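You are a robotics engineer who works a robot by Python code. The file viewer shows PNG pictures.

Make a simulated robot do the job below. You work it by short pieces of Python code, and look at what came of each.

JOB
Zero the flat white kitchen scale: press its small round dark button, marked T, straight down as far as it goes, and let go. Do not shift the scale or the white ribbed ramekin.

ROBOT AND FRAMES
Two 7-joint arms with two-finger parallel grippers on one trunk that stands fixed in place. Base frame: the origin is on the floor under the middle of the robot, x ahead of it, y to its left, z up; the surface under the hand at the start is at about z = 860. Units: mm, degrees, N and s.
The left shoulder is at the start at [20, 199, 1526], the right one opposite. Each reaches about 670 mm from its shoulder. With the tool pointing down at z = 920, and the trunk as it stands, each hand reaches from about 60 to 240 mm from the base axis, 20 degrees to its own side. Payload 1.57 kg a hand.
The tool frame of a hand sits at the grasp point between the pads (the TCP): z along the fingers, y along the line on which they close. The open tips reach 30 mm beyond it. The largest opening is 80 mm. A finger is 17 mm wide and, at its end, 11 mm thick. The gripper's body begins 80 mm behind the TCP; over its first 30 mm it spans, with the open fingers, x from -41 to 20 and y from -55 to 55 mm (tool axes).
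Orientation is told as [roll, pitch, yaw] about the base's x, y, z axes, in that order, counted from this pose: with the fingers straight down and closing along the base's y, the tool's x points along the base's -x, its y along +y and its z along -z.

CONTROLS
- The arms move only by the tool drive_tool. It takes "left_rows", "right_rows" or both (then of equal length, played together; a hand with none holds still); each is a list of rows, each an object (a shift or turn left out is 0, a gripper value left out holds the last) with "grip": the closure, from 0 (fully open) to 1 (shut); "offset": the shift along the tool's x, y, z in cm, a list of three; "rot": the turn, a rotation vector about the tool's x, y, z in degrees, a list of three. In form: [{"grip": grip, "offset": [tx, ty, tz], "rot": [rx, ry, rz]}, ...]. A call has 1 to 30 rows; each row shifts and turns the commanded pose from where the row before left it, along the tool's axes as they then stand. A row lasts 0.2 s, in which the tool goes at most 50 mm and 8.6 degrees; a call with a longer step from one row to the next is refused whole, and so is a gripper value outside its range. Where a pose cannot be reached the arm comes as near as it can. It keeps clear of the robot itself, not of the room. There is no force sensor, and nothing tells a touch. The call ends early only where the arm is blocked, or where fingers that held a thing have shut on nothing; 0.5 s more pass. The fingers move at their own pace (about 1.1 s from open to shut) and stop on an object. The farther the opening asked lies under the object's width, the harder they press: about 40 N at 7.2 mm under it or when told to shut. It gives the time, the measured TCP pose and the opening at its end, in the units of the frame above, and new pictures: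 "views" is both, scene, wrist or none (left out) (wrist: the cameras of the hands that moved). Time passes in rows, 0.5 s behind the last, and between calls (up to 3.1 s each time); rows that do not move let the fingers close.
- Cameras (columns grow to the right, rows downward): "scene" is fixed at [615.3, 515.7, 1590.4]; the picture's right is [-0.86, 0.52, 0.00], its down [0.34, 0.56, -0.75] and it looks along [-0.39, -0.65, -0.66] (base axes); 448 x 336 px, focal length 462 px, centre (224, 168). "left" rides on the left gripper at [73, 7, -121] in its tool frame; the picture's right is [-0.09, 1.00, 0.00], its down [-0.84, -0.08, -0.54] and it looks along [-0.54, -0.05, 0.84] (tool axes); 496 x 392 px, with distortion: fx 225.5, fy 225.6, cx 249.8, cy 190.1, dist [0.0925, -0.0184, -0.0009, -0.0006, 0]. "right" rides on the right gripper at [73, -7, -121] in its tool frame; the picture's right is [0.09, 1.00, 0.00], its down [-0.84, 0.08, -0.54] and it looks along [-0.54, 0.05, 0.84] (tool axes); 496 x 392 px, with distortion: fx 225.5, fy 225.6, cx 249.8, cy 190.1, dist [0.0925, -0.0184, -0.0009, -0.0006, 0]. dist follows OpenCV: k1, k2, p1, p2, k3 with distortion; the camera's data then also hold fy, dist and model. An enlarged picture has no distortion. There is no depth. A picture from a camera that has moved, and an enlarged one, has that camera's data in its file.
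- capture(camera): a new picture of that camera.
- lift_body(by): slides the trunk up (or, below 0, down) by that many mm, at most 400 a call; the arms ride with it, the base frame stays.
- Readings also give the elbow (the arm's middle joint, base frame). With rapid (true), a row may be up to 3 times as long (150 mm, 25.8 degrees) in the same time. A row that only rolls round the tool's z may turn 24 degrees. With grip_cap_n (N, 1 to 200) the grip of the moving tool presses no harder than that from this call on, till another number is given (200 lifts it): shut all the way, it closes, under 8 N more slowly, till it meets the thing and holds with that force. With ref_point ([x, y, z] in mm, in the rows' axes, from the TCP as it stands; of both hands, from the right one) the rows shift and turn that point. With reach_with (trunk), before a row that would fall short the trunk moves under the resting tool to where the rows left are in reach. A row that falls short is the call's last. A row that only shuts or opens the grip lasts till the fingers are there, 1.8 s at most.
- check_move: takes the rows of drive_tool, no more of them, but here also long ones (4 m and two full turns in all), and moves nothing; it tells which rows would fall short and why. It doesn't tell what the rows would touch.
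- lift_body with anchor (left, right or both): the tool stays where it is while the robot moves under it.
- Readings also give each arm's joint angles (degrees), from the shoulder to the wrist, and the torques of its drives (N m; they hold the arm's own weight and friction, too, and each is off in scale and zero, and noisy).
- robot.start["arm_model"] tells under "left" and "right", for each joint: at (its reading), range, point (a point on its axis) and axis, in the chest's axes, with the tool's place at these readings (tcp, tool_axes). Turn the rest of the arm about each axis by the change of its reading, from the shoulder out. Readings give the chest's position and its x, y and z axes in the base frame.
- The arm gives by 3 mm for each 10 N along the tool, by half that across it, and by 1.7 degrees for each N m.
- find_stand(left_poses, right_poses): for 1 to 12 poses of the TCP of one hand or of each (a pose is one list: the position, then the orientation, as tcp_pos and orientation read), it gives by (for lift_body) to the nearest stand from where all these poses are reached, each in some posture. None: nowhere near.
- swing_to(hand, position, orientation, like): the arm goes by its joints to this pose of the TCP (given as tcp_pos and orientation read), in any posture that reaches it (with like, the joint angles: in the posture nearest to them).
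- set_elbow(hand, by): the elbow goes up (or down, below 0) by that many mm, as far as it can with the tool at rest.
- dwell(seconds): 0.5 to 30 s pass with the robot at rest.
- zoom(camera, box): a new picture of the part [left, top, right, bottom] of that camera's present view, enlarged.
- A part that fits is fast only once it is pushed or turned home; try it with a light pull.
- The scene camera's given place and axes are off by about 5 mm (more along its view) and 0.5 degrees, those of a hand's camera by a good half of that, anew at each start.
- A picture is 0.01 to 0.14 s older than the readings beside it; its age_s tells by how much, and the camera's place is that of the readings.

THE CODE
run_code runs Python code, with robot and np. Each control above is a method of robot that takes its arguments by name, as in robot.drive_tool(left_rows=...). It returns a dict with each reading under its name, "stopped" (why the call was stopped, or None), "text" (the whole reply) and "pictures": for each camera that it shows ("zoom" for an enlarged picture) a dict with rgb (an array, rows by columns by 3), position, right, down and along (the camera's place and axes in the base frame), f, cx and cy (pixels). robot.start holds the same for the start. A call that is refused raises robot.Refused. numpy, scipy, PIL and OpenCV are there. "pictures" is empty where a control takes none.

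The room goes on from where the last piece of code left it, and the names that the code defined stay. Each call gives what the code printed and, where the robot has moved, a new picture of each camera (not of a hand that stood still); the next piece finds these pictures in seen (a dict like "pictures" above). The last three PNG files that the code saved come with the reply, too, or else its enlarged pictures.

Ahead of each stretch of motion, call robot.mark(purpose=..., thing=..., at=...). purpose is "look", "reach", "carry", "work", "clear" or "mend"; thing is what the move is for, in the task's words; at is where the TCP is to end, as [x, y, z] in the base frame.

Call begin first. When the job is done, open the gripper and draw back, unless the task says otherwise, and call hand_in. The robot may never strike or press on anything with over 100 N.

Request:
begin()

```text
The code runs in /workdir/runs/start0.
time_s: 0.0
left_tcp_pos: [294.7, 325.4, 1162.4]
left_orientation: [0.0, 0.0, 0.0]
left_opening: 80.2
left_joint angles: [22.4, 60.8, -38.1, 99.1, 61.2, -82.9, 26.1]
left_joint torques: [5.11, 5.99, 4.01, 0.56, 0.01, -0.08, 0.01]
left_elbow: [90.9, 401.5, 1411.7]
right_tcp_pos: [264.6, -227.8, 1143.3]
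right_orientation: [0.0, 0.0, -0.1]
right_opening: 80.1
right_joint angles: [12.8, 44.3, -34.0, 112.2, 43.6, -94.6, 39.5]
right_joint torques: [5.16, 3.41, 2.49, 2.11, 0.04, -0.07, 0.0]
right_elbow: [83.5, -352.1, 1353.9]
trunk travel left (down, up): [-901.0, 339.0]
chest position: [0.6, -0.5, 1525.2]
chest axes: [[1.0, -0.0002, 0.0], [0.0002, 1.0, 0.0], [0.0, 0.0, 1.0]]
at 0 s; pictures: scene, right, left
```

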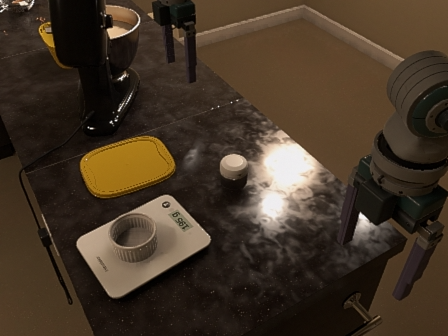

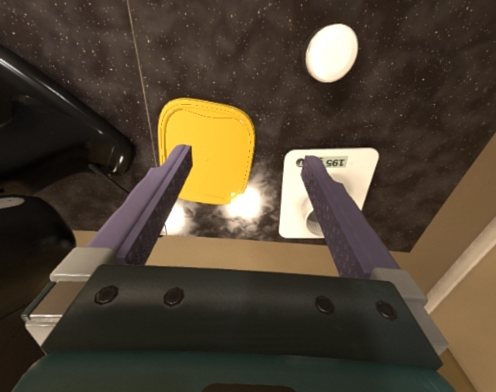

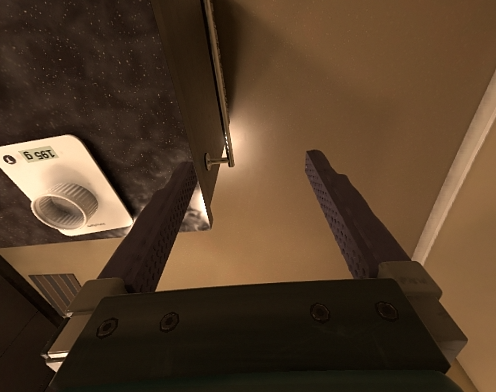

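```python
from PIL import Image
print(robot.start.keys())
for k,v in robot.start['pictures'].items():
    print(k,{a:b for a,b in v.items() if a!='rgb'})
print(robot.start['arm_model'])
zs=robot.zoom(camera='scene',box=[130,175,220,245])
zl=robot.zoom(camera='left',box=[0,125,80,190])
zr=robot.zoom(camera='right',box=[280,135,360,195])
for z in (zs,zl,zr):
    print(z['text']); print({a:(b if a!='rgb' else b.shape) for a,b in z['pictures']['zoom'].items()})
```

```text
dict_keys(['stopped', 'text', 'time_s', 'left_tcp_pos', 'left_orientation', 'left_opening', 'left_joint angles', 'left_joint torques', 'left_elbow', 'right_tcp_pos', 'right_orientation', 'right_opening', 'right_joint angles', 'right_joint torques', 'right_elbow', 'trunk travel left (down, up)', 'chest position', 'chest axes', 'pictures', 'arm_model'])
scene {'position': array([ 615.3,  515.7, 1590.4]), 'right': array([-0.8567,  0.5158,  0.    ]), 'down': array([ 0.339 ,  0.5631, -0.7536]), 'along': array([-0.3887, -0.6457, -0.6573]), 'f': 461.6, 'cx': 224.0, 'cy': 168.0, 'age_s': 0.065}
right {'position': array([ 189.5, -234.7, 1264. ]), 'right': array([-9.210e-02,  9.958e-01, -1.000e-04]), 'down': array([0.8362, 0.0775, 0.5429]), 'along': array([ 0.5405,  0.0499, -0.8398]), 'f': 225.5, 'cx': 249.8, 'cy': 190.1, 'fy': 225.6, 'dist': array([ 0.0925, -0.0184, -0.0009, -0.0006,  0.    ]), 'model': 'radial', 'age_s': 0.036}
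left {'position': array([ 221.3,  331.7, 1283.8]), 'right': array([ 0.0928,  0.9956, -0.0019]), 'down': array([ 0.8368, -0.0769,  0.5421]), 'along': array([ 0.5396, -0.0519, -0.8404]), 'f': 225.5, 'cx': 249.8, 'cy': 190.1, 'fy': 225.6, 'dist': array([ 0.0925, -0.0184, -0.0009, -0.0006,  0.    ]), 'model': 'radial', 'age_s': 0.033}
{'left': {'at': [22.37, 60.75, -38.05, 99.14, 61.24, -82.91, 26.06], 'range': [[-66.0, 170.0], [-23.0, 147.0], [-147.0, 147.0], [2.0, 144.0], [-164.0, 164.0], [-115.0, 115.0], [-172.0, 172.0]], 'point': [[20.0, 137.8, 0.0], [20.0, 198.9, 0.0], [33.3, 261.6, -32.4], [88.9, 399.8, -113.3], [160.6, 390.3, -134.5], [294.4, 324.8, -153.0], [294.5, 324.8, -208.0]], 'axis': [[0.0, -1.0, 0.0], [0.9248, 0.0, 0.3806], [-0.1859, -0.8725, 0.4518], [-0.3085, -0.3847, -0.8699], [-0.8915, 0.4359, 0.1234], [-0.4393, -0.8984, -0.0001], [0.0, -0.0001, 1.0]], 'slides': [False, False, False, False, False, False, False], 'tcp': [294.5, 324.8, -363.0], 'tool_axes': [[-1.0, -0.0001, 0.0], [-0.0001, 1.0, 0.0001], [0.0, 0.0001, -1.0]]}, 'right': {'at': [12.78, 44.32, -34.04, 112.2, 43.64, -94.6, 39.55], 'range': [[-66.0, 170.0], [-23.0, 147.0], [-147.0, 147.0], [2.0, 144.0], [-164.0, 164.0], [-115.0, 115.0], [-172.0, 172.0]], 'point': [[20.0, -137.8, 0.0], [20.0, -198.9, 0.0], [31.4, -249.1, -50.1], [81.3, -355.6, -172.1], [148.3, -323.7, -185.3], [263.7, -228.4, -173.3], [263.7, -228.5, -228.3]], 'axis': [[0.0, -1.0, 0.0], [-0.9752, 0.0, -0.2212], [0.1582, -0.6987, -0.6977], [0.4178, -0.5928, 0.6885], [0.7686, 0.6347, 0.0802], [0.6367, -0.7711, 0.0008], [0.0005, -0.0006, -1.0]], 'slides': [False, False, False, False, False, False, False], 'tcp': [263.8, -228.5, -383.3], 'tool_axes': [[-1.0, -0.0001, -0.0005], [-0.0001, 1.0, -0.0006], [0.0005, -0.0006, -1.0]]}}
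4.80 times; it has an f, cx and cy of its own
{'position': array([ 615.3,  515.7, 1590.4]), 'right': array([-0.8567,  0.5158,  0.    ]), 'down': array([ 0.339 ,  0.5631, -0.7536]), 'along': array([-0.3887, -0.6457, -0.6573]), 'f': 2215.6, 'cx': 459.2, 'cy': -33.6, 'age_s': 0.065, 'rgb': (336, 448, 3)}
6.26 times; it has an f, cx and cy of its own
{'position': array([ 221.3,  331.7, 1283.8]), 'right': array([ 0.0928,  0.9956, -0.0019]), 'down': array([ 0.8368, -0.0769,  0.5421]), 'along': array([ 0.5396, -0.0519, -0.8404]), 'f': 1411.9, 'cx': 1478.9, 'cy': 387.3, 'age_s': 0.033, 'rgb': (388, 496, 3)}
6.35 times; it has an f, cx and cy of its own
{'position': array([ 189.5, -234.7, 1264. ]), 'right': array([-9.210e-02,  9.958e-01, -1.000e-04]), 'down': array([0.8362, 0.0775, 0.5429]), 'along': array([ 0.5405,  0.0499, -0.8398]), 'f': 1431.8, 'cx': -190.8, 'cy': 352.0, 'age_s': 0.036, 'rgb': (388, 496, 3)}
at 0 s; pictures: 002_zoom.png, 003_zoom.png, 004_zoom.png
```

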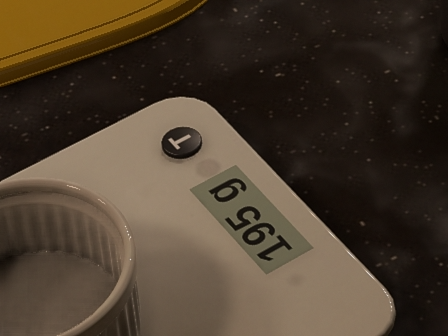

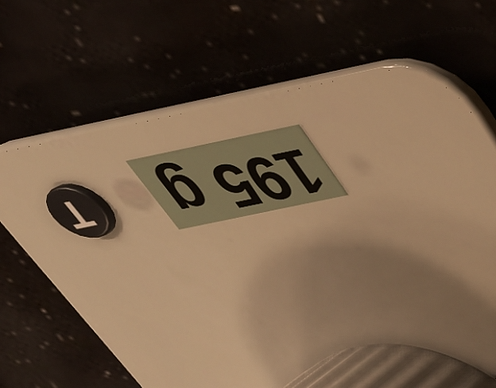

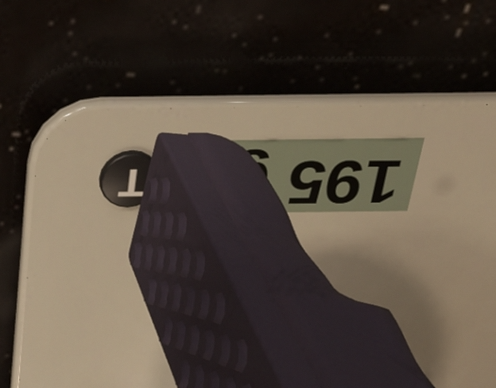

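```python
def ray(p,u,v):
    d=p['along']+p['right']*(u-p['cx'])/p['f']+p['down']*(v-p['cy'])/p.get('fy',p['f'])
    return np.array(p['position'],float),d/np.linalg.norm(d)
def tri(rs):
    A=np.zeros((3,3));b=np.zeros(3)
    for o,d in rs:
        M=np.eye(3)-np.outer(d,d);A+=M;b+=M@o
    x=np.linalg.solve(A,b)
    return x,[np.round(np.linalg.norm(np.cross(x-o,d)),1) for o,d in rs]
def onz(r,z):
    o,d=r;return o+d*(z-o[2])/d[2]
S,L,R=[z['pictures']['zoom'] for z in (zs,zl,zr)]
rs=[ray(S,181.5,141),ray(L,79,209),ray(R,128,178)]
print(tri(rs),tri(rs[1:]),tri(rs[:2]),tri([rs[0],rs[2]]))
for a,b,c in [((313,248),(299,124),(424,138)),((267,274),(348,195),(408,211))]:
    r=[ray(S,*a),ray(L,*b),ray(R,*c)]
    print(tri(r),tri(r[1:]))
for a,b in [((236,166),(126,160)),((190,189),(179,229))]:
    print(tri([ray(S,*a),ray(L,*b)]))
z1=robot.zoom(camera='scene',box=[60,150,270,310])
z2=robot.zoom(camera='scene',box=[140,0,220,90])
z3=robot.zoom(camera='scene',box=[320,170,448,310])
```

```text
(array([ 367.81416565, -126.39476644,  888.03371228]), [np.float64(7.7), np.float64(7.3), np.float64(4.3)]) (array([ 369.77132665, -123.67516422,  881.13760511]), [np.float64(3.1), np.float64(3.1)]) (array([ 369.94368645, -124.78286184,  890.88641038]), [np.float64(7.1), np.float64(7.1)]) (array([ 364.56189678, -129.27802268,  893.0340417 ]), [np.float64(4.1), np.float64(4.1)])
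(array([347.51878721, -43.58197552, 886.77180451]), [np.float64(7.0), np.float64(7.2), np.float64(3.7)]) (array([349.38958263, -40.28885948, 880.45265456]), [np.float64(3.1), np.float64(3.1)])
(array([370.84068364, -40.61947638, 887.08282057]), [np.float64(6.9), np.float64(7.2), np.float64(3.9)]) (array([373.04010852, -37.40824932, 880.74263542]), [np.float64(3.2), np.float64(3.2)])
(array([355.87061308, -99.80526816, 890.62052311]), [np.float64(6.6), np.float64(6.6)])
(array([379.17545182, -96.75639999, 891.52977902]), [np.float64(6.8), np.float64(6.8)])
at 0 s; pictures: 005_zoom.png, 006_zoom.png, 007_zoom.png
```

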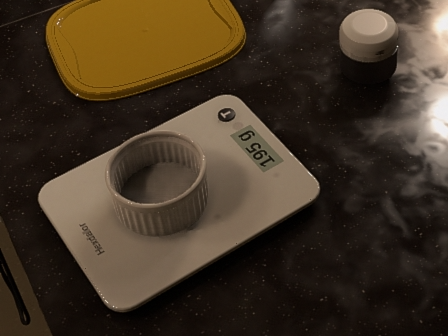

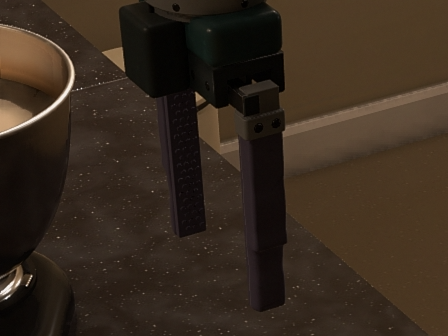

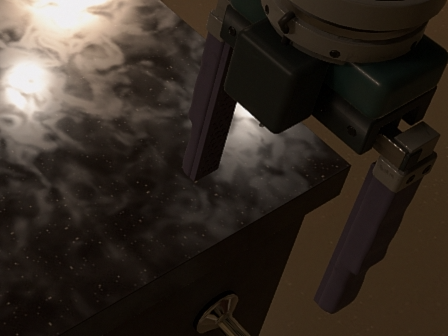

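```python
import cv2
print(robot.find_stand(right_poses=[[369,-125,960,0,0,0],[369,-125,900,0,0,0]])['text'])
print(robot.find_stand(right_poses=[[385,-115,890,0,0,0]])['text'])
P=robot.start['pictures']
def rayd(p,u,v):
    if 'dist' in p and p['dist'] is not None:
        K=np.array([[p['f'],0,p['cx']],[0,p['fy'],p['cy']],[0,0,1]])
        x,y=cv2.undistortPoints(np.array([[[u,v]]],float),K,np.array(p['dist']))[0,0]
        d=p['along']+p['right']*x+p['down']*y
        return np.array(p['position'],float),d/np.linalg.norm(d)
    return ray(p,u,v)
print('jar',tri([rayd(P['scene'],234,162),rayd(P['right'],332,51)]))
print('ramekin',tri([rayd(P['scene'],132,230),rayd(P['left'],58,211)]))
print('mixer base',onz(rayd(P['scene'],100,132),860),onz(rayd(P['scene'],138,80),860),onz(rayd(P['right'],133,155),860))
z1=robot.zoom(camera='scene',box=[146,189,186,219])
z2=robot.zoom(camera='right',box=[140,130,220,200])
z3=robot.zoom(camera='left',box=[0,145,30,175])
```

```text
by: -300.0
by: -400.0
jar (array([ 195.20023531, -135.15293442,  933.07770542]), [np.float64(2.3), np.float64(2.3)])
ramekin (array([466.2086465 , -65.60356409, 926.74704889]), [np.float64(5.6), np.float64(5.6)])
mixer base [ 389.53614309 -494.94700708  860.        ] [ 197.62643896 -691.81197711  860.        ] [ 391.19838649 -438.36226544  860.        ]
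at 0 s; pictures: scene, 010_zoom.png, 011_zoom.png, 012_zoom.png
```

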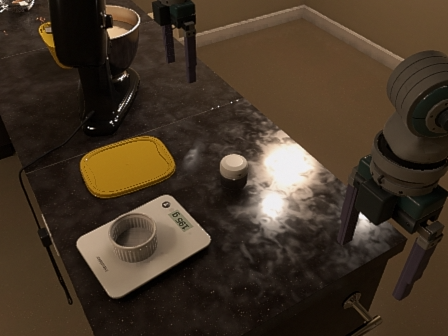

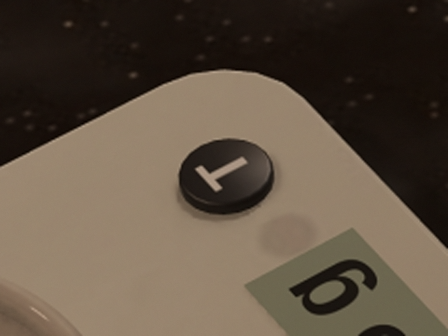

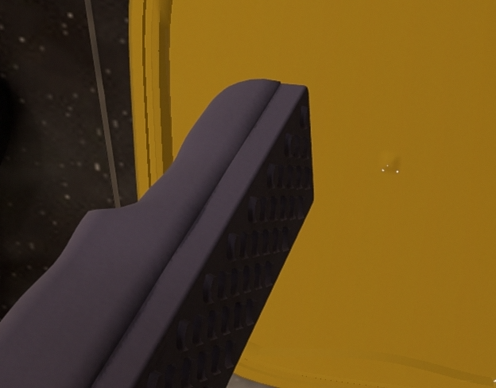

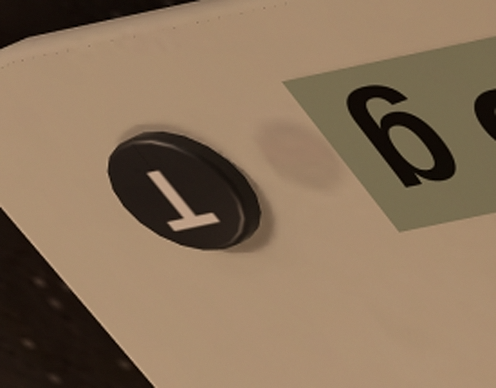

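```python
from scipy.spatial.transform import Rotation as Rot
R0=np.diag([-1.,1,-1])
def Rof(o): return Rot.from_euler('xyz',o,degrees=True).as_matrix()@R0
def rows_to(p0,o0,p1,n,grip=None,smooth=True):
    d=Rof(o0).T@(np.array(p1,float)-np.array(p0,float))/10
    t=np.linspace(0,1,n+1); s=(3*t**2-2*t**3) if smooth else t
    rows=[]
    for k in np.diff(s):
        r={'offset':[float(x) for x in d*k]}
        if grip is not None: r['grip']=grip
        rows.append(r)
    return rows
st=robot.start
print(robot.check_move(right_rows=rows_to(st['right_tcp_pos'],st['right_orientation'],[369,-125,1143],7,1)+[{'offset':[0,0,3]},{'offset':[0,0,3]},{'offset':[0,0,2]},{'offset':[0,0,2]}])['text'])
for uv in [(243,98),(404,240),(300,300),(20,170)]: print(uv,onz(rayd(P['scene'],*uv),860))
print(onz(rayd(P['left'],210,228),860),onz(rayd(P['left'],152,0),860))
```

```text
every row is in reach
(243, 98) [ -24.10814855 -439.11443205  860.        ]
(404, 240) [-16.16586968 179.42962398 860.        ]
(300, 300) [253.10459657 181.16982938 860.        ]
(20, 170) [ 605.76838847 -447.61796537  860.        ]
[596.32682769 196.25671978 860.        ] [167.66773614 199.24162374 860.        ]
at 0 s; pictures: scene
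```

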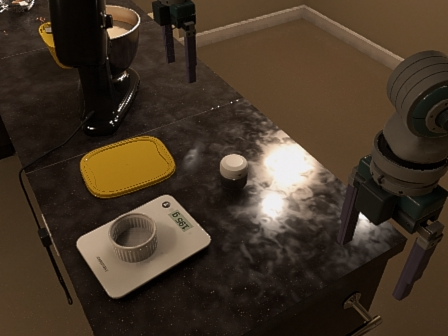

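```python
robot.mark(purpose='reach',thing='T button of the kitchen scale',at=[369,-125,963])
r1=robot.drive_tool(right_rows=rows_to(st['right_tcp_pos'],st['right_orientation'],[369,-125,1143],7,1),views='wrist')
print(r1['text'])
za=robot.zoom(camera='right',box=[200,70,320,165])
r2=robot.lift_body(by=-180)
print(r2['text'])
zb=robot.zoom(camera='right',box=[200,95,320,190])
zc=robot.zoom(camera='scene',box=[120,150,220,225])
```

```text
time_s: 1.9
left_tcp_pos: [294.7, 325.4, 1162.4]
left_orientation: [0.0, 0.0, 0.0]
left_opening: 80.2
left_joint angles: [22.4, 60.7, -38.1, 99.1, 61.2, -82.9, 26.1]
left_joint torques: [5.41, 5.91, 4.03, 0.33, 0.06, -0.04, -0.02]
left_elbow: [90.9, 401.5, 1411.7]
right_tcp_pos: [369.3, -126.2, 1143.1]
right_orientation: [0.0, 0.2, 0.0]
right_opening: 0.1
right_joint angles: [38.4, 15.1, -44.4, 74.9, 35.8, -95.7, 36.0]
right_joint torques: [8.04, 0.4, 1.97, 2.74, -0.02, 0.03, 0.02]
right_elbow: [182.8, -244.1, 1352.9]
right joints allow a turn about the tool's z of: [170.0, -220.0]
trunk travel left (down, up): [-901.0, 339.0]
chest position: [0.6, -0.5, 1525.2]
chest axes: [[1.0, 0.0, 0.0], [0.0, 1.0, 0.0], [0.0, 0.0, 1.0]]
time_s: 4.6
left_tcp_pos: [294.6, 324.2, 983.0]
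left_orientation: [0.0, 0.0, 0.0]
left_opening: 80.2
left_joint angles: [22.2, 60.7, -37.8, 99.2, 61.1, -83.0, 26.0]
left_joint torques: [5.24, 5.46, 4.08, 0.33, 0.06, 0.03, -0.01]
left_elbow: [88.7, 397.8, 1231.4]
right_tcp_pos: [367.2, -124.7, 962.1]
right_orientation: [0.0, 0.1, 0.0]
right_opening: 0.1
right_joint angles: [38.2, 15.4, -44.5, 75.5, 35.8, -95.7, 36.3]
right_joint torques: [7.96, -0.56, 1.8, 2.07, 0.01, 0.03, -0.03]
right_elbow: [181.5, -242.7, 1171.8]
trunk travel left (down, up): [-721.0, 519.0]
chest position: [-0.1, 0.3, 1346.0]
chest axes: [[1.0, 0.0, 0.0], [0.0, 1.0, 0.0], [0.0, 0.0, 1.0]]
at 5 s; pictures: scene, right, left, 017_zoom.png, 019_zoom.png, 020_zoom.png
```

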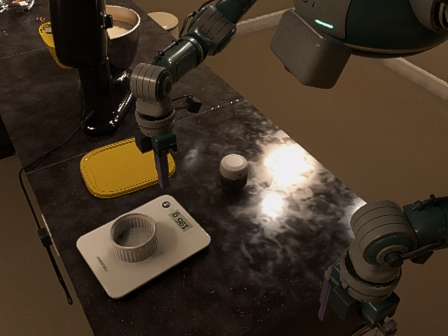

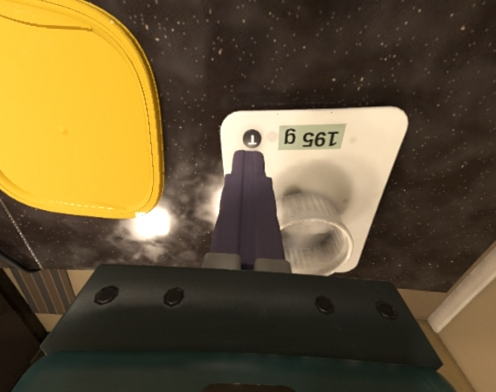

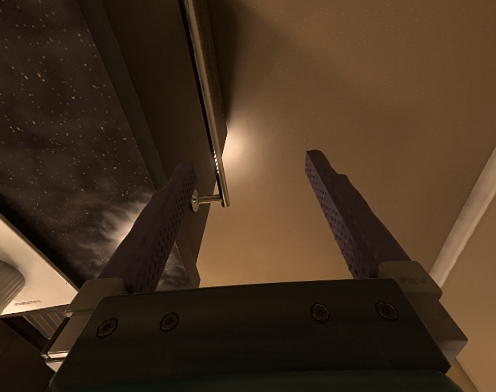

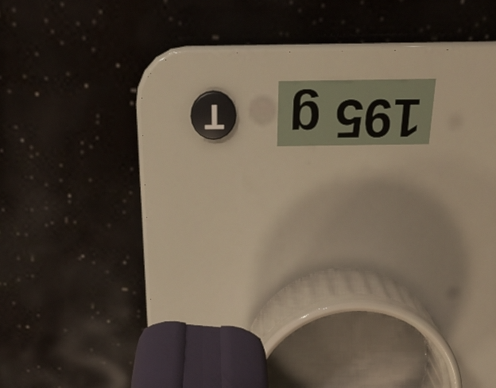

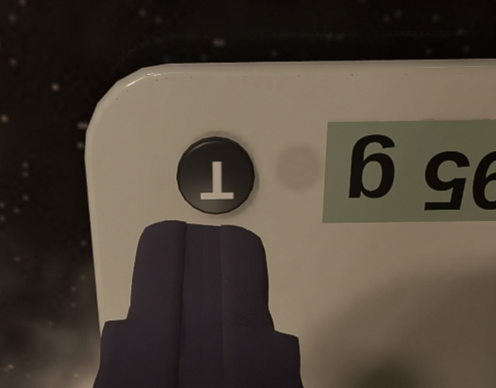

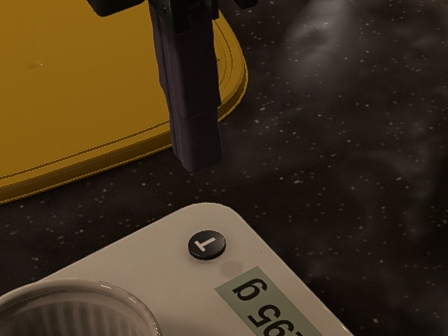

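```python
A,B,C=[z['pictures']['zoom'] for z in (za,zb,zc)]
def proj(p,X):
    d=np.array(X,float)-p['position'];z=d@p['along']
    return np.array([p['cx']+p['f']*(d@p['right'])/z,p['cy']+p['f']*(d@p['down'])/z])
rb=[ray(R,128,179),ray(A,213.5,116.5),ray(B,215.7,177),ray(L,79,209)]
print(tri(rb),tri(rb[:3]),tri(rb[1:3]),tri([rb[0],rb[2]]))
print('disp',tri([ray(A,278.5,81),ray(B,328,122),ray(L,126,160)]),tri([ray(A,278.5,81),ray(B,328,122)]))
print('disp',tri([ray(A,277,146),ray(B,323,223),ray(L,179,229)]),tri([ray(A,277,146),ray(B,323,223)]))
print('disp2',tri([ray(A,436.5,79),ray(R,424,138)]),tri([ray(A,429.5,144),ray(R,408,211)]))
tcp=np.array(r2['right_tcp_pos']);Rr=Rof(r2['right_orientation'])
zd=robot.zoom(camera='right',box=[215,115,295,178]);D=zd['pictures']['zoom']
ze=robot.zoom(camera='scene',box=[136,170,196,215]);E=ze['pictures']['zoom']
for nm,p in (('d',D),('e',E)):
    im=cv2.resize(p['rgb'],None,fx=2,fy=2,interpolation=cv2.INTER_CUBIC)
    im=(255*(im/255.)**0.6).astype(np.uint8)
    for x in (-8.5,8.5):
        for y in (-11,0,11):
            uv=proj(p,tcp+Rr@[x,y,30]); print(nm,x,y,uv)
            cv2.circle(im,tuple(int(round(a*2)) for a in uv),3,(255,0,0),-1)
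    Image.fromarray(im).save(nm+'.png')
```

```text
(array([ 368.8650583 , -123.59611566,  881.11941259]), [np.float64(2.0), np.float64(0.5), np.float64(1.7), np.float64(4.0)]) (array([ 368.68760979, -123.22844238,  877.42148591]), [np.float64(0.6), np.float64(0.6), np.float64(0.6)]) (array([ 370.26899582, -123.31061697,  872.18923088]), [np.float64(0.2), np.float64(0.2)]) (array([ 366.89198301, -123.8510722 ,  881.0986888 ]), [np.float64(0.2), np.float64(0.2)])
disp (array([ 354.96257043, -100.08410518,  880.80078405]), [np.float64(1.4), np.float64(2.4), np.float64(3.7)]) (array([354.87905424, -99.30307382, 872.5167041 ]), [np.float64(0.1), np.float64(0.1)])
disp (array([378.68589825, -97.45978426, 880.59882396]), [np.float64(1.4), np.float64(2.5), np.float64(3.9)]) (array([378.82988075, -96.72466438, 873.45159285]), [np.float64(0.1), np.float64(0.1)])
disp2 (array([347.6066248 , -39.12567831, 877.06327876]), [np.float64(0.2), np.float64(0.2)]) (array([371.21772352, -36.58277903, 877.68442298]), [np.float64(0.4), np.float64(0.4)])
d -8.5 -11 [130.43871994 349.4931534 ]
d -8.5 0 [219.91788614 356.80191343]
d -8.5 11 [308.84811156 364.06583536]
d 8.5 -11 [139.05075967 220.18538765]
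d 8.5 0 [233.51213442 228.32352508]
d 8.5 11 [327.36166023 236.40894983]
e -8.5 -11 [181.24637619 160.10336488]
e -8.5 0 [198.46466924 184.15177543]
e -8.5 11 [215.94532575 208.56662326]
e 8.5 -11 [237.20090733 137.97295204]
e 8.5 0 [254.71941192 161.68770509]
e 8.5 11 [272.5029812  185.76127554]
at 5 s; pictures: d.png, e.png
```

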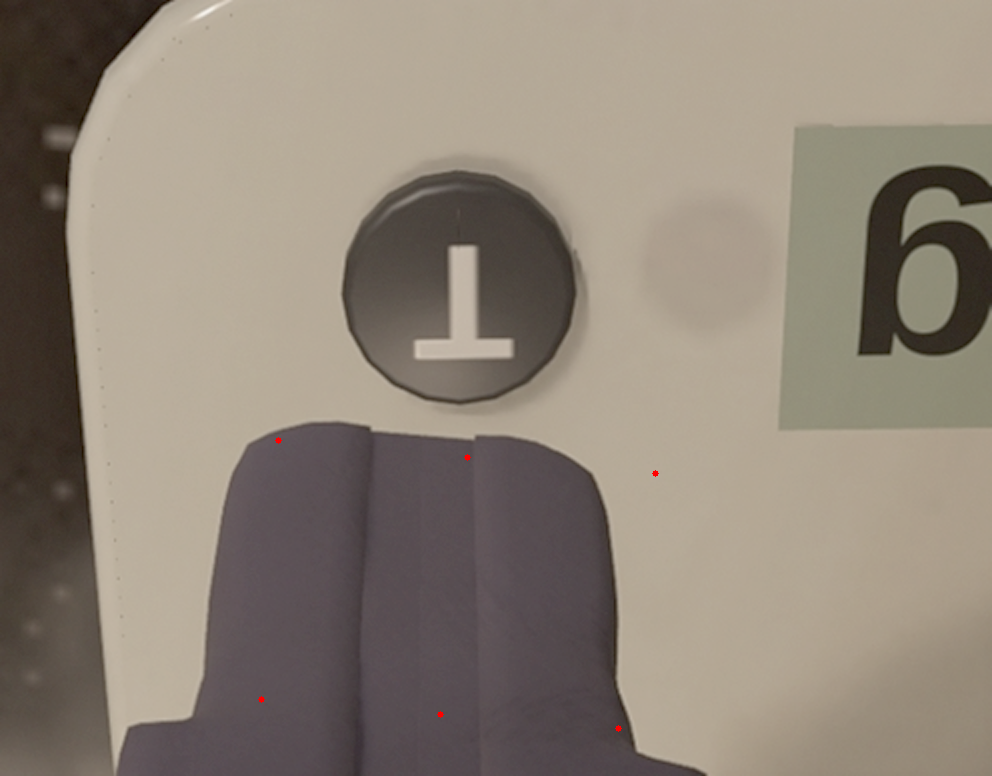

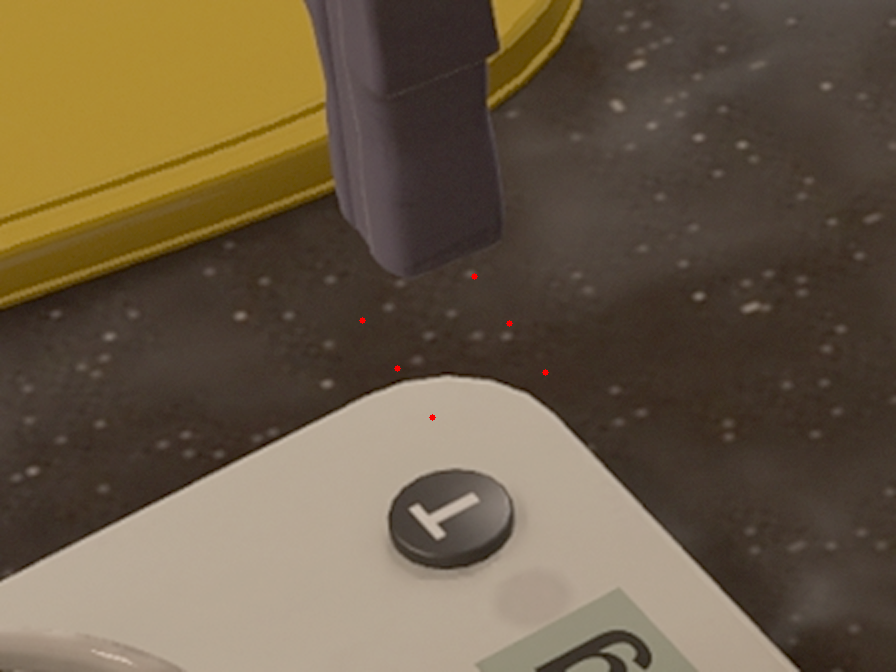

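```python
from scipy.optimize import least_squares
def adj(p,c):
    M=np.stack([p['right'],p['down'],p['along']],1)
    M2=M@Rot.from_rotvec(np.radians(c[3:])).as_matrix()
    q=dict(p);q['position']=p['position']+M@c[:3];q['right'],q['down'],q['along']=M2.T
    return q
views={'S':(S,0),'E':(E,0),'L':(L,1),'R':(R,2),'A':(A,2),'B':(B,2),'D':(D,2)}
obs=[(0,'S',181.5,140.5),(0,'E',225.5,256.5),(0,'L',78.5,210),(0,'R',128,179.5),(0,'A',213.5,116.7),(0,'D',230,147),
 (1,'S',236,166),(1,'L',126,160),(1,'A',278.5,81),(1,'D',397.5,63.5),
 (2,'S',190,189),(2,'L',179,229),(2,'A',277,146),(2,'D',389.5,215),
 (3,'S',313,248),(3,'L',299,124),(3,'R',424,138),(3,'A',436.5,79),
 (4,'S',267,274),(4,'L',348,195),(4,'R',408,211),(4,'A',429.5,144)]
known=[('D',tcp+Rr@[8.3,0,30],211.5,218,4),('E',tcp+Rr@[0,10,29],226,130,4)]
pose={'L':0,'R':1,'A':2,'B':3,'D':3}
def res(x):
    c=x[:18].reshape(3,6);X=x[18:33].reshape(5,3);e=x[33:].reshape(4,6);o=[]
    for i,v,u,w in obs:
        p,k=views[v];q=adj(p,c[k])
        if v in pose:q=adj(q,e[pose[v]])
        o+=list((proj(q,X[i])-[u,w])/1.2)
    for v,Y,u,w,s in known:
        p,k=views[v];o+=list((proj(adj(p,c[k]),Y)-[u,w])/s)
    o+=list(c[0]/[5,5,8,.5,.5,.5])+list((c[1:]/[3,3,3,.3,.3,.3]).ravel())+list((e/[.7,.7,.7,.07,.07,.07]).ravel())
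    o+=list((X[2:,2]-X[1,2])/.3)
    return np.array(o)
x0=np.r_[np.zeros(18),[369,-123,881,355,-100,878,379,-97,878,348,-39,878,371,-37,878],np.zeros(24)]
s=least_squares(res,x0);sd=np.sqrt(np.diag(np.linalg.inv(s.jac.T@s.jac)))
np.set_printoptions(precision=2,suppress=True)
print(s.cost,s.x[:18].reshape(3,6),s.x[18:33].reshape(5,3),sd[18:21],sep='\n')
```

```text
7.227177970514914
[[ 0.89  4.81 -1.85 -0.7   0.21 -0.03]
 [ 2.25 -2.94 -0.05  0.21  0.06  0.05]
 [ 2.89  1.33  0.71  0.03 -0.15  0.02]]
[[ 369.28 -121.29  879.32]
 [ 354.83  -97.64  877.9 ]
 [ 378.57  -95.12  877.86]
 [ 348.54  -37.84  877.99]
 [ 372.19  -35.11  878.09]]
[0.78 0.81 1.45]
at 5 s; pictures: none, as the robot has not moved
```

```python
robot.mark(purpose='reach',thing='T button of the kitchen scale',at=[369.3,-121.3,918])
r3=robot.drive_tool(right_rows=rows_to(r2['right_tcp_pos'],r2['right_orientation'],[369.3,-121.3,918],5))
def show(r):
    for k in ('stopped','right_tcp_pos','right_orientation','right_opening','right_joint angles','right_joint torques','chest position'): print(k,r[k])
show(r3)
zf=robot.zoom(camera='right',box=[205,115,345,225])
zg=robot.zoom(camera='scene',box=[136,180,206,233])
```

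```text
stopped None
right_tcp_pos [369.1, -123.0, 918.9]
right_orientation [0.0, 0.2, 0.0]
right_opening 0.1
right_joint angles [37.5, 11.4, -46.2, 62.7, 33.5, -85.5, 32.7]
right_joint torques [8.59, -0.45, 1.55, 2.56, -0.04, -0.01, -0.01]
chest position [-0.1, 0.3, 1346.0]
at 6 s; pictures: scene, right, 025_zoom.png, 026_zoom.png
```

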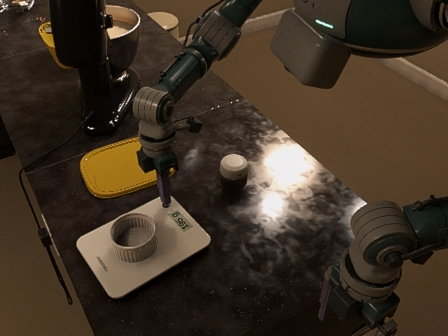

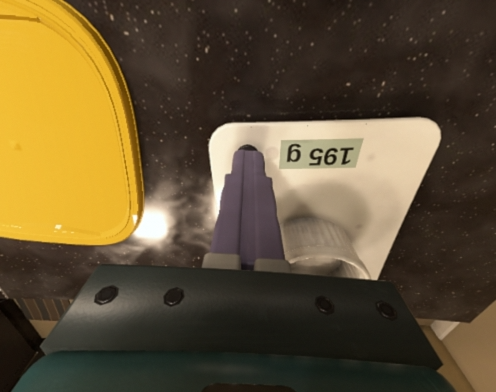

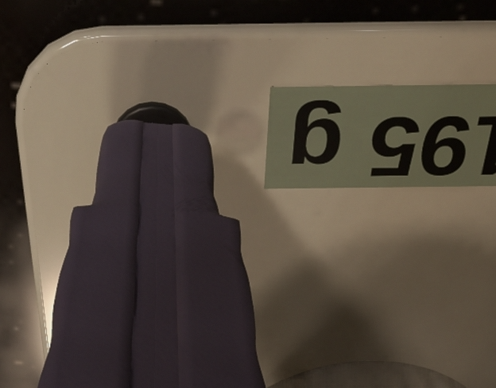

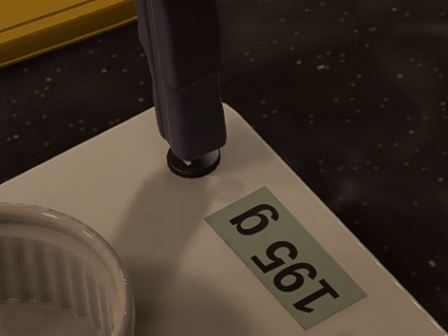

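```python
robot.mark(purpose='work',thing='T button of the kitchen scale',at=[369.1,-122.5,904])
r4=robot.drive_tool(right_rows=rows_to(r3['right_tcp_pos'],r3['right_orientation'],[369.1,-122.5,903.5],6))
show(r4)
zf=robot.zoom(camera='right',box=[205,115,345,225])
zg=robot.zoom(camera='scene',box=[136,180,206,233])
```

```text
stopped None
right_tcp_pos [371.5, -123.5, 909.3]
right_orientation [0.0, 0.2, 0.0]
right_opening 0.1
right_joint angles [37.5, 10.3, -46.4, 59.1, 33.0, -83.0, 31.6]
right_joint torques [5.96, -0.05, 0.69, 0.22, -0.46, 1.12, -0.06]
chest position [-0.1, -0.0, 1346.3]
at 7 s; pictures: scene, right, 029_zoom.png, 030_zoom.png
```

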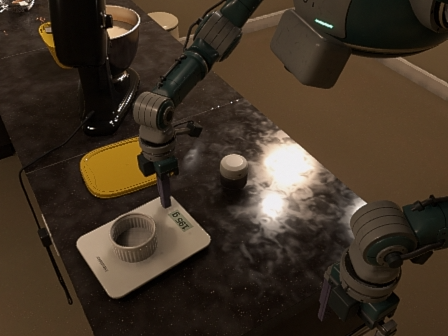

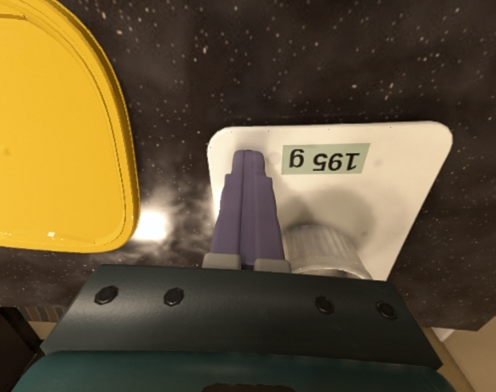

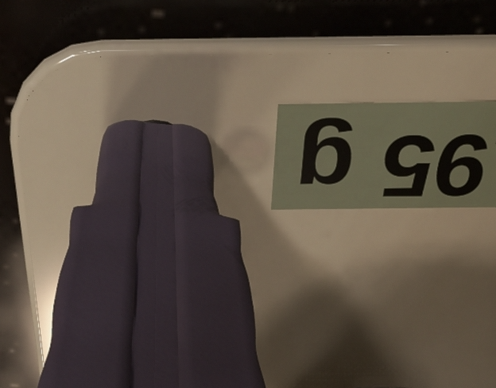

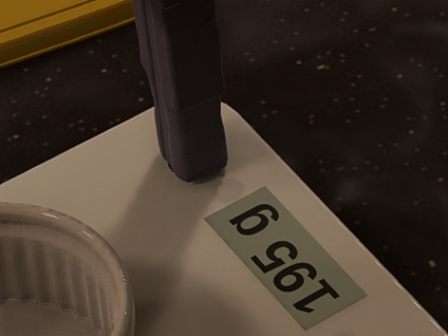

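```python
zh=robot.zoom(camera='scene',box=[146,189,186,219])
a=z1['pictures']['zoom']['rgb'];b=zh['pictures']['zoom']['rgb']
g=lambda im:(255*(cv2.resize(im[100:260,140:320],None,fx=4,fy=4,interpolation=cv2.INTER_CUBIC)/255.)**0.55).astype(np.uint8)
Image.fromarray(np.hstack([g(a),g(b)])).save('cmp.png')
# force estimate from the torques
m=robot.start['arm_model']['right']
def fk(q):
    pts=np.array(m['point'],float);ax=np.array(m['axis'],float);t=np.array(m['tcp'],float)
    for i in range(7):
        Q=Rot.from_rotvec(ax[i]*np.radians(q[i]-m['at'][i])).as_matrix();o=pts[i].copy()
        pts[i+1:]=(pts[i+1:]-o)@Q.T+o;ax[i+1:]=ax[i+1:]@Q.T;t=Q@(t-o)+o
    return pts,ax,t
def force(r,r0):
    pts,ax,t=fk(r['right_joint angles']);J=np.cross(ax,(t-[0,0,30]-pts)/1000)
    dt=np.array(r['right_joint torques'])-r0['right_joint torques']
    return np.linalg.lstsq(J,-dt,rcond=None)[0],t+r['chest position']
print(force(r4,r3),force(r3,r3))
```

```text
(array([-5.28, -0.91, 15.29]), array([ 369.74, -122.39,  907.59])) (array([0., 0., 0.]), array([ 369.75, -121.73,  917.89]))
at 7 s; pictures: cmp.png
```

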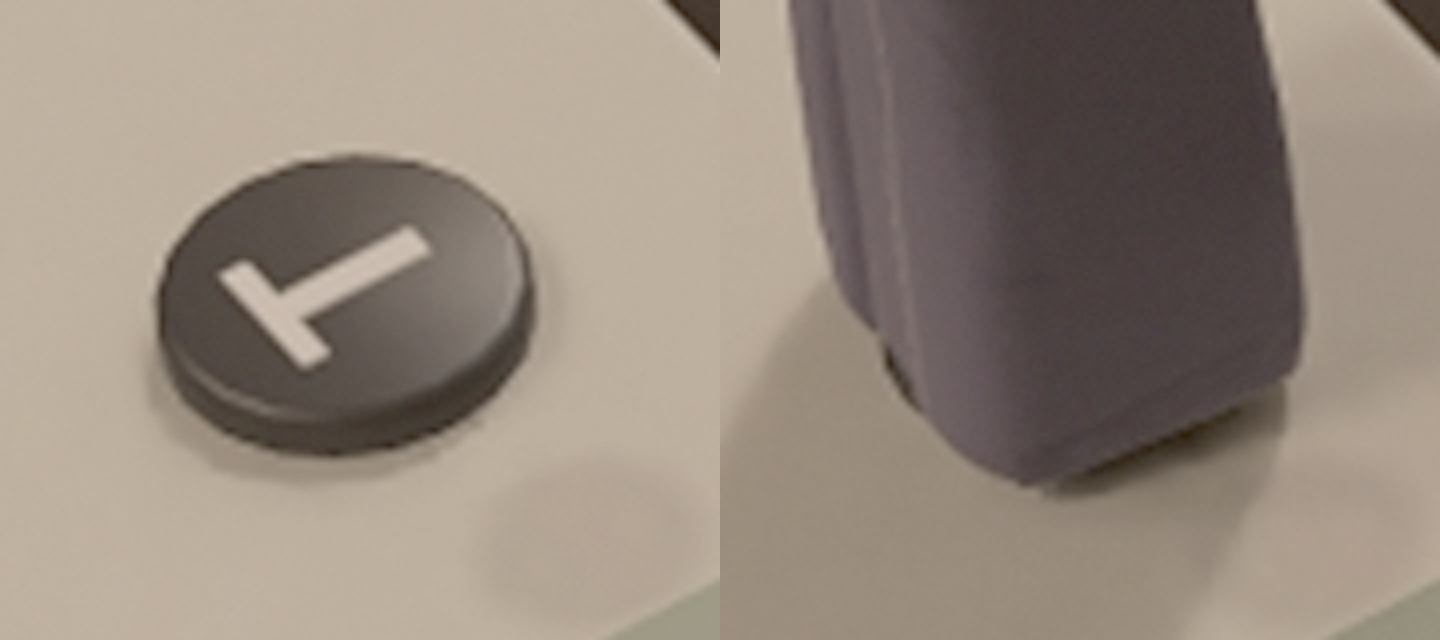

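```python
zi=robot.zoom(camera='right',box=[225,135,271,171])
im=zi['pictures']['zoom']['rgb']
Image.fromarray((255*(cv2.resize(im,None,fx=2,fy=2,interpolation=cv2.INTER_CUBIC)/255.)**0.5).astype(np.uint8)).save('w.png')
zj=robot.zoom(camera='scene',box=[156,196,176,211])
im=zj['pictures']['zoom']['rgb']
Image.fromarray((255*(cv2.resize(im,None,fx=2,fy=2,interpolation=cv2.INTER_CUBIC)/255.)**0.5).astype(np.uint8)).save('s.png')
Image.fromarray(robot.capture(camera='right')['pictures']['right']['rgb']).save('r.png')
```

```text
at 7 s; pictures: w.png, s.png, r.png
```

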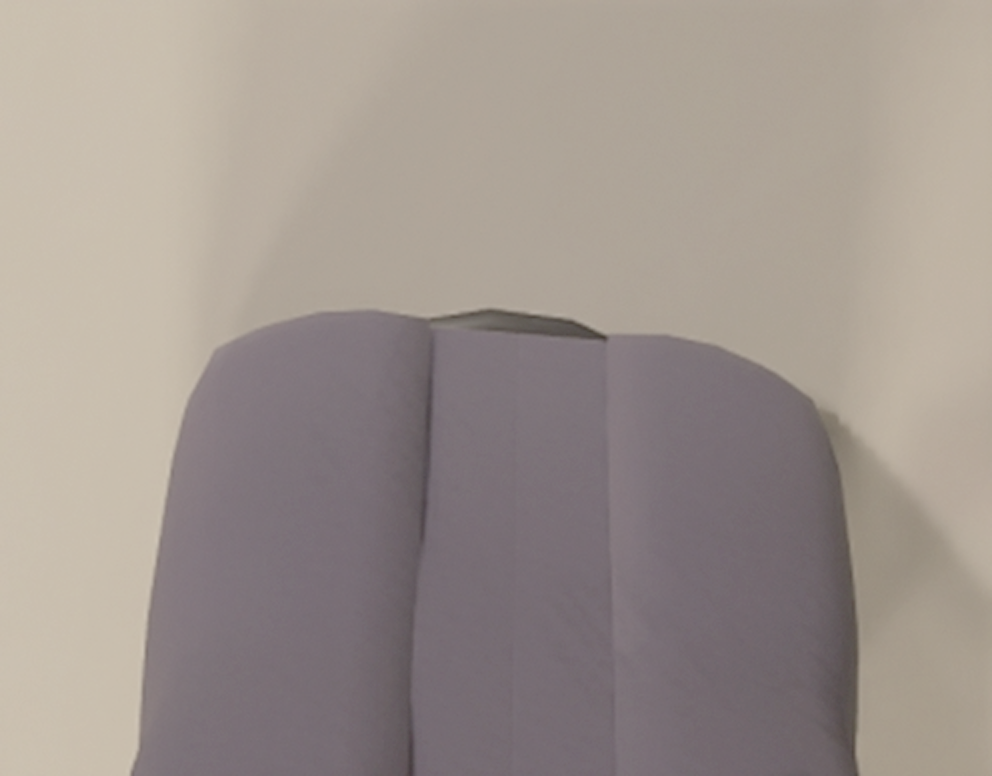

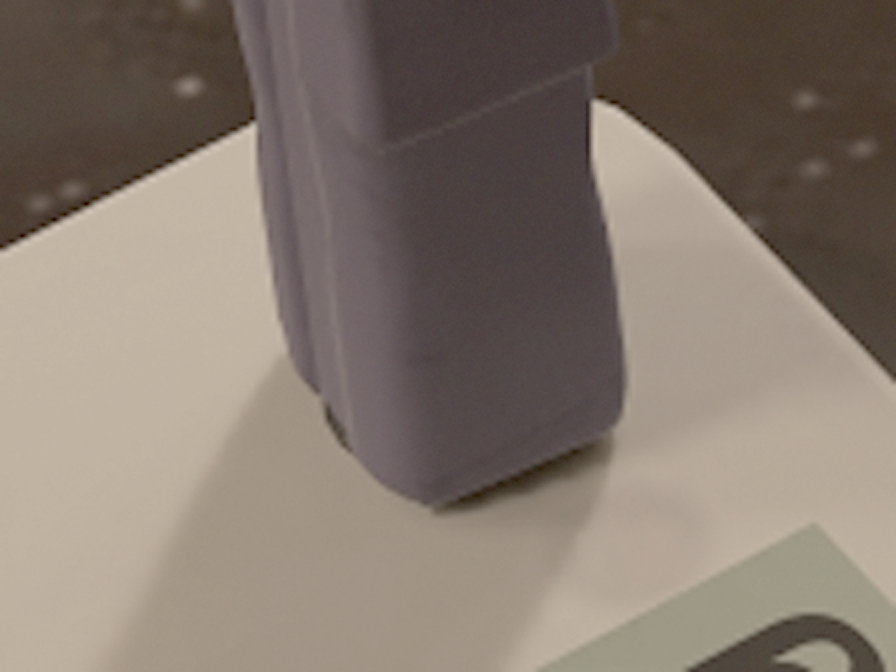

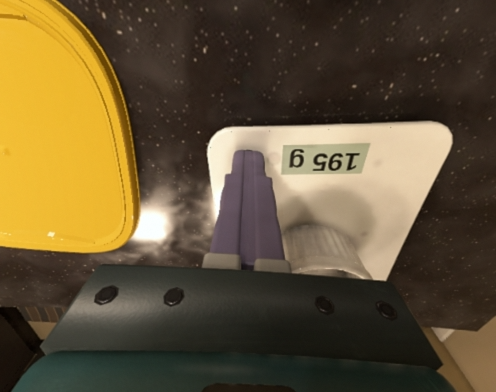

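```python
robot.mark(purpose='clear',thing='T button of the kitchen scale',at=[369,-123,1004])
rows=[{'offset':[0,0,-d],'grip':g} for d,g in [(0.4,1),(0.8,1),(1.4,1),(2.0,0),(2.2,0),(1.8,0),(1.0,0),(0.4,0)]]
r5=robot.drive_tool(right_rows=rows)
show(r5)
zk=robot.zoom(camera='scene',box=[130,175,220,245])
zm=robot.zoom(camera='scene',box=[60,150,270,310])
```

```text
stopped None
right_tcp_pos [368.8, -123.0, 1003.6]
right_orientation [0.0, -0.3, -0.1]
right_opening 79.6
right_joint angles [40.2, 15.6, -42.1, 82.7, 36.9, -103.9, 38.7]
right_joint torques [9.05, -0.54, 2.15, 2.1, 0.11, -0.03, -0.05]
chest position [-0.1, 0.3, 1346.0]
at 9 s; pictures: scene, right, 037_zoom.png, 038_zoom.png
```

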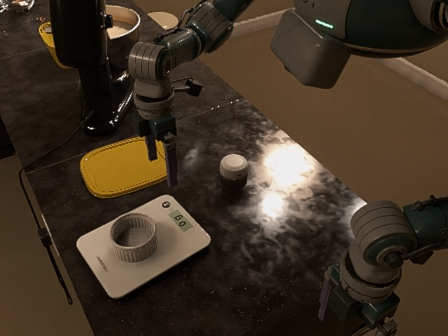

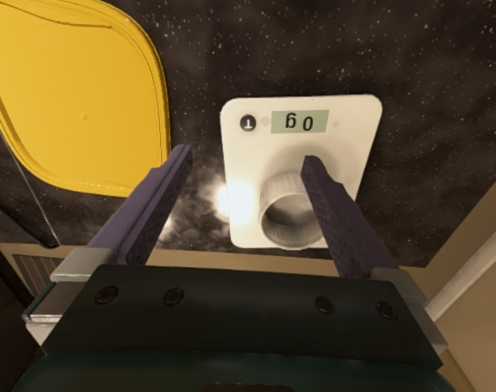

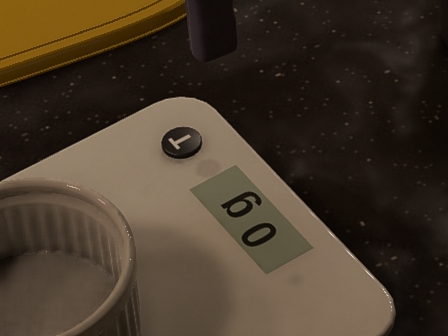

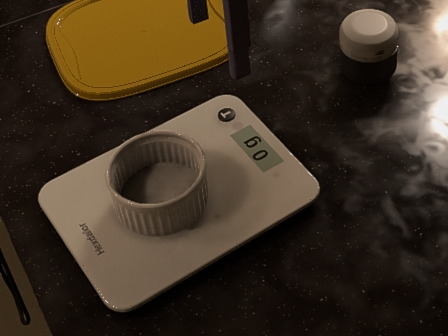

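Request:
hand_in()

```text
Handed in.
```

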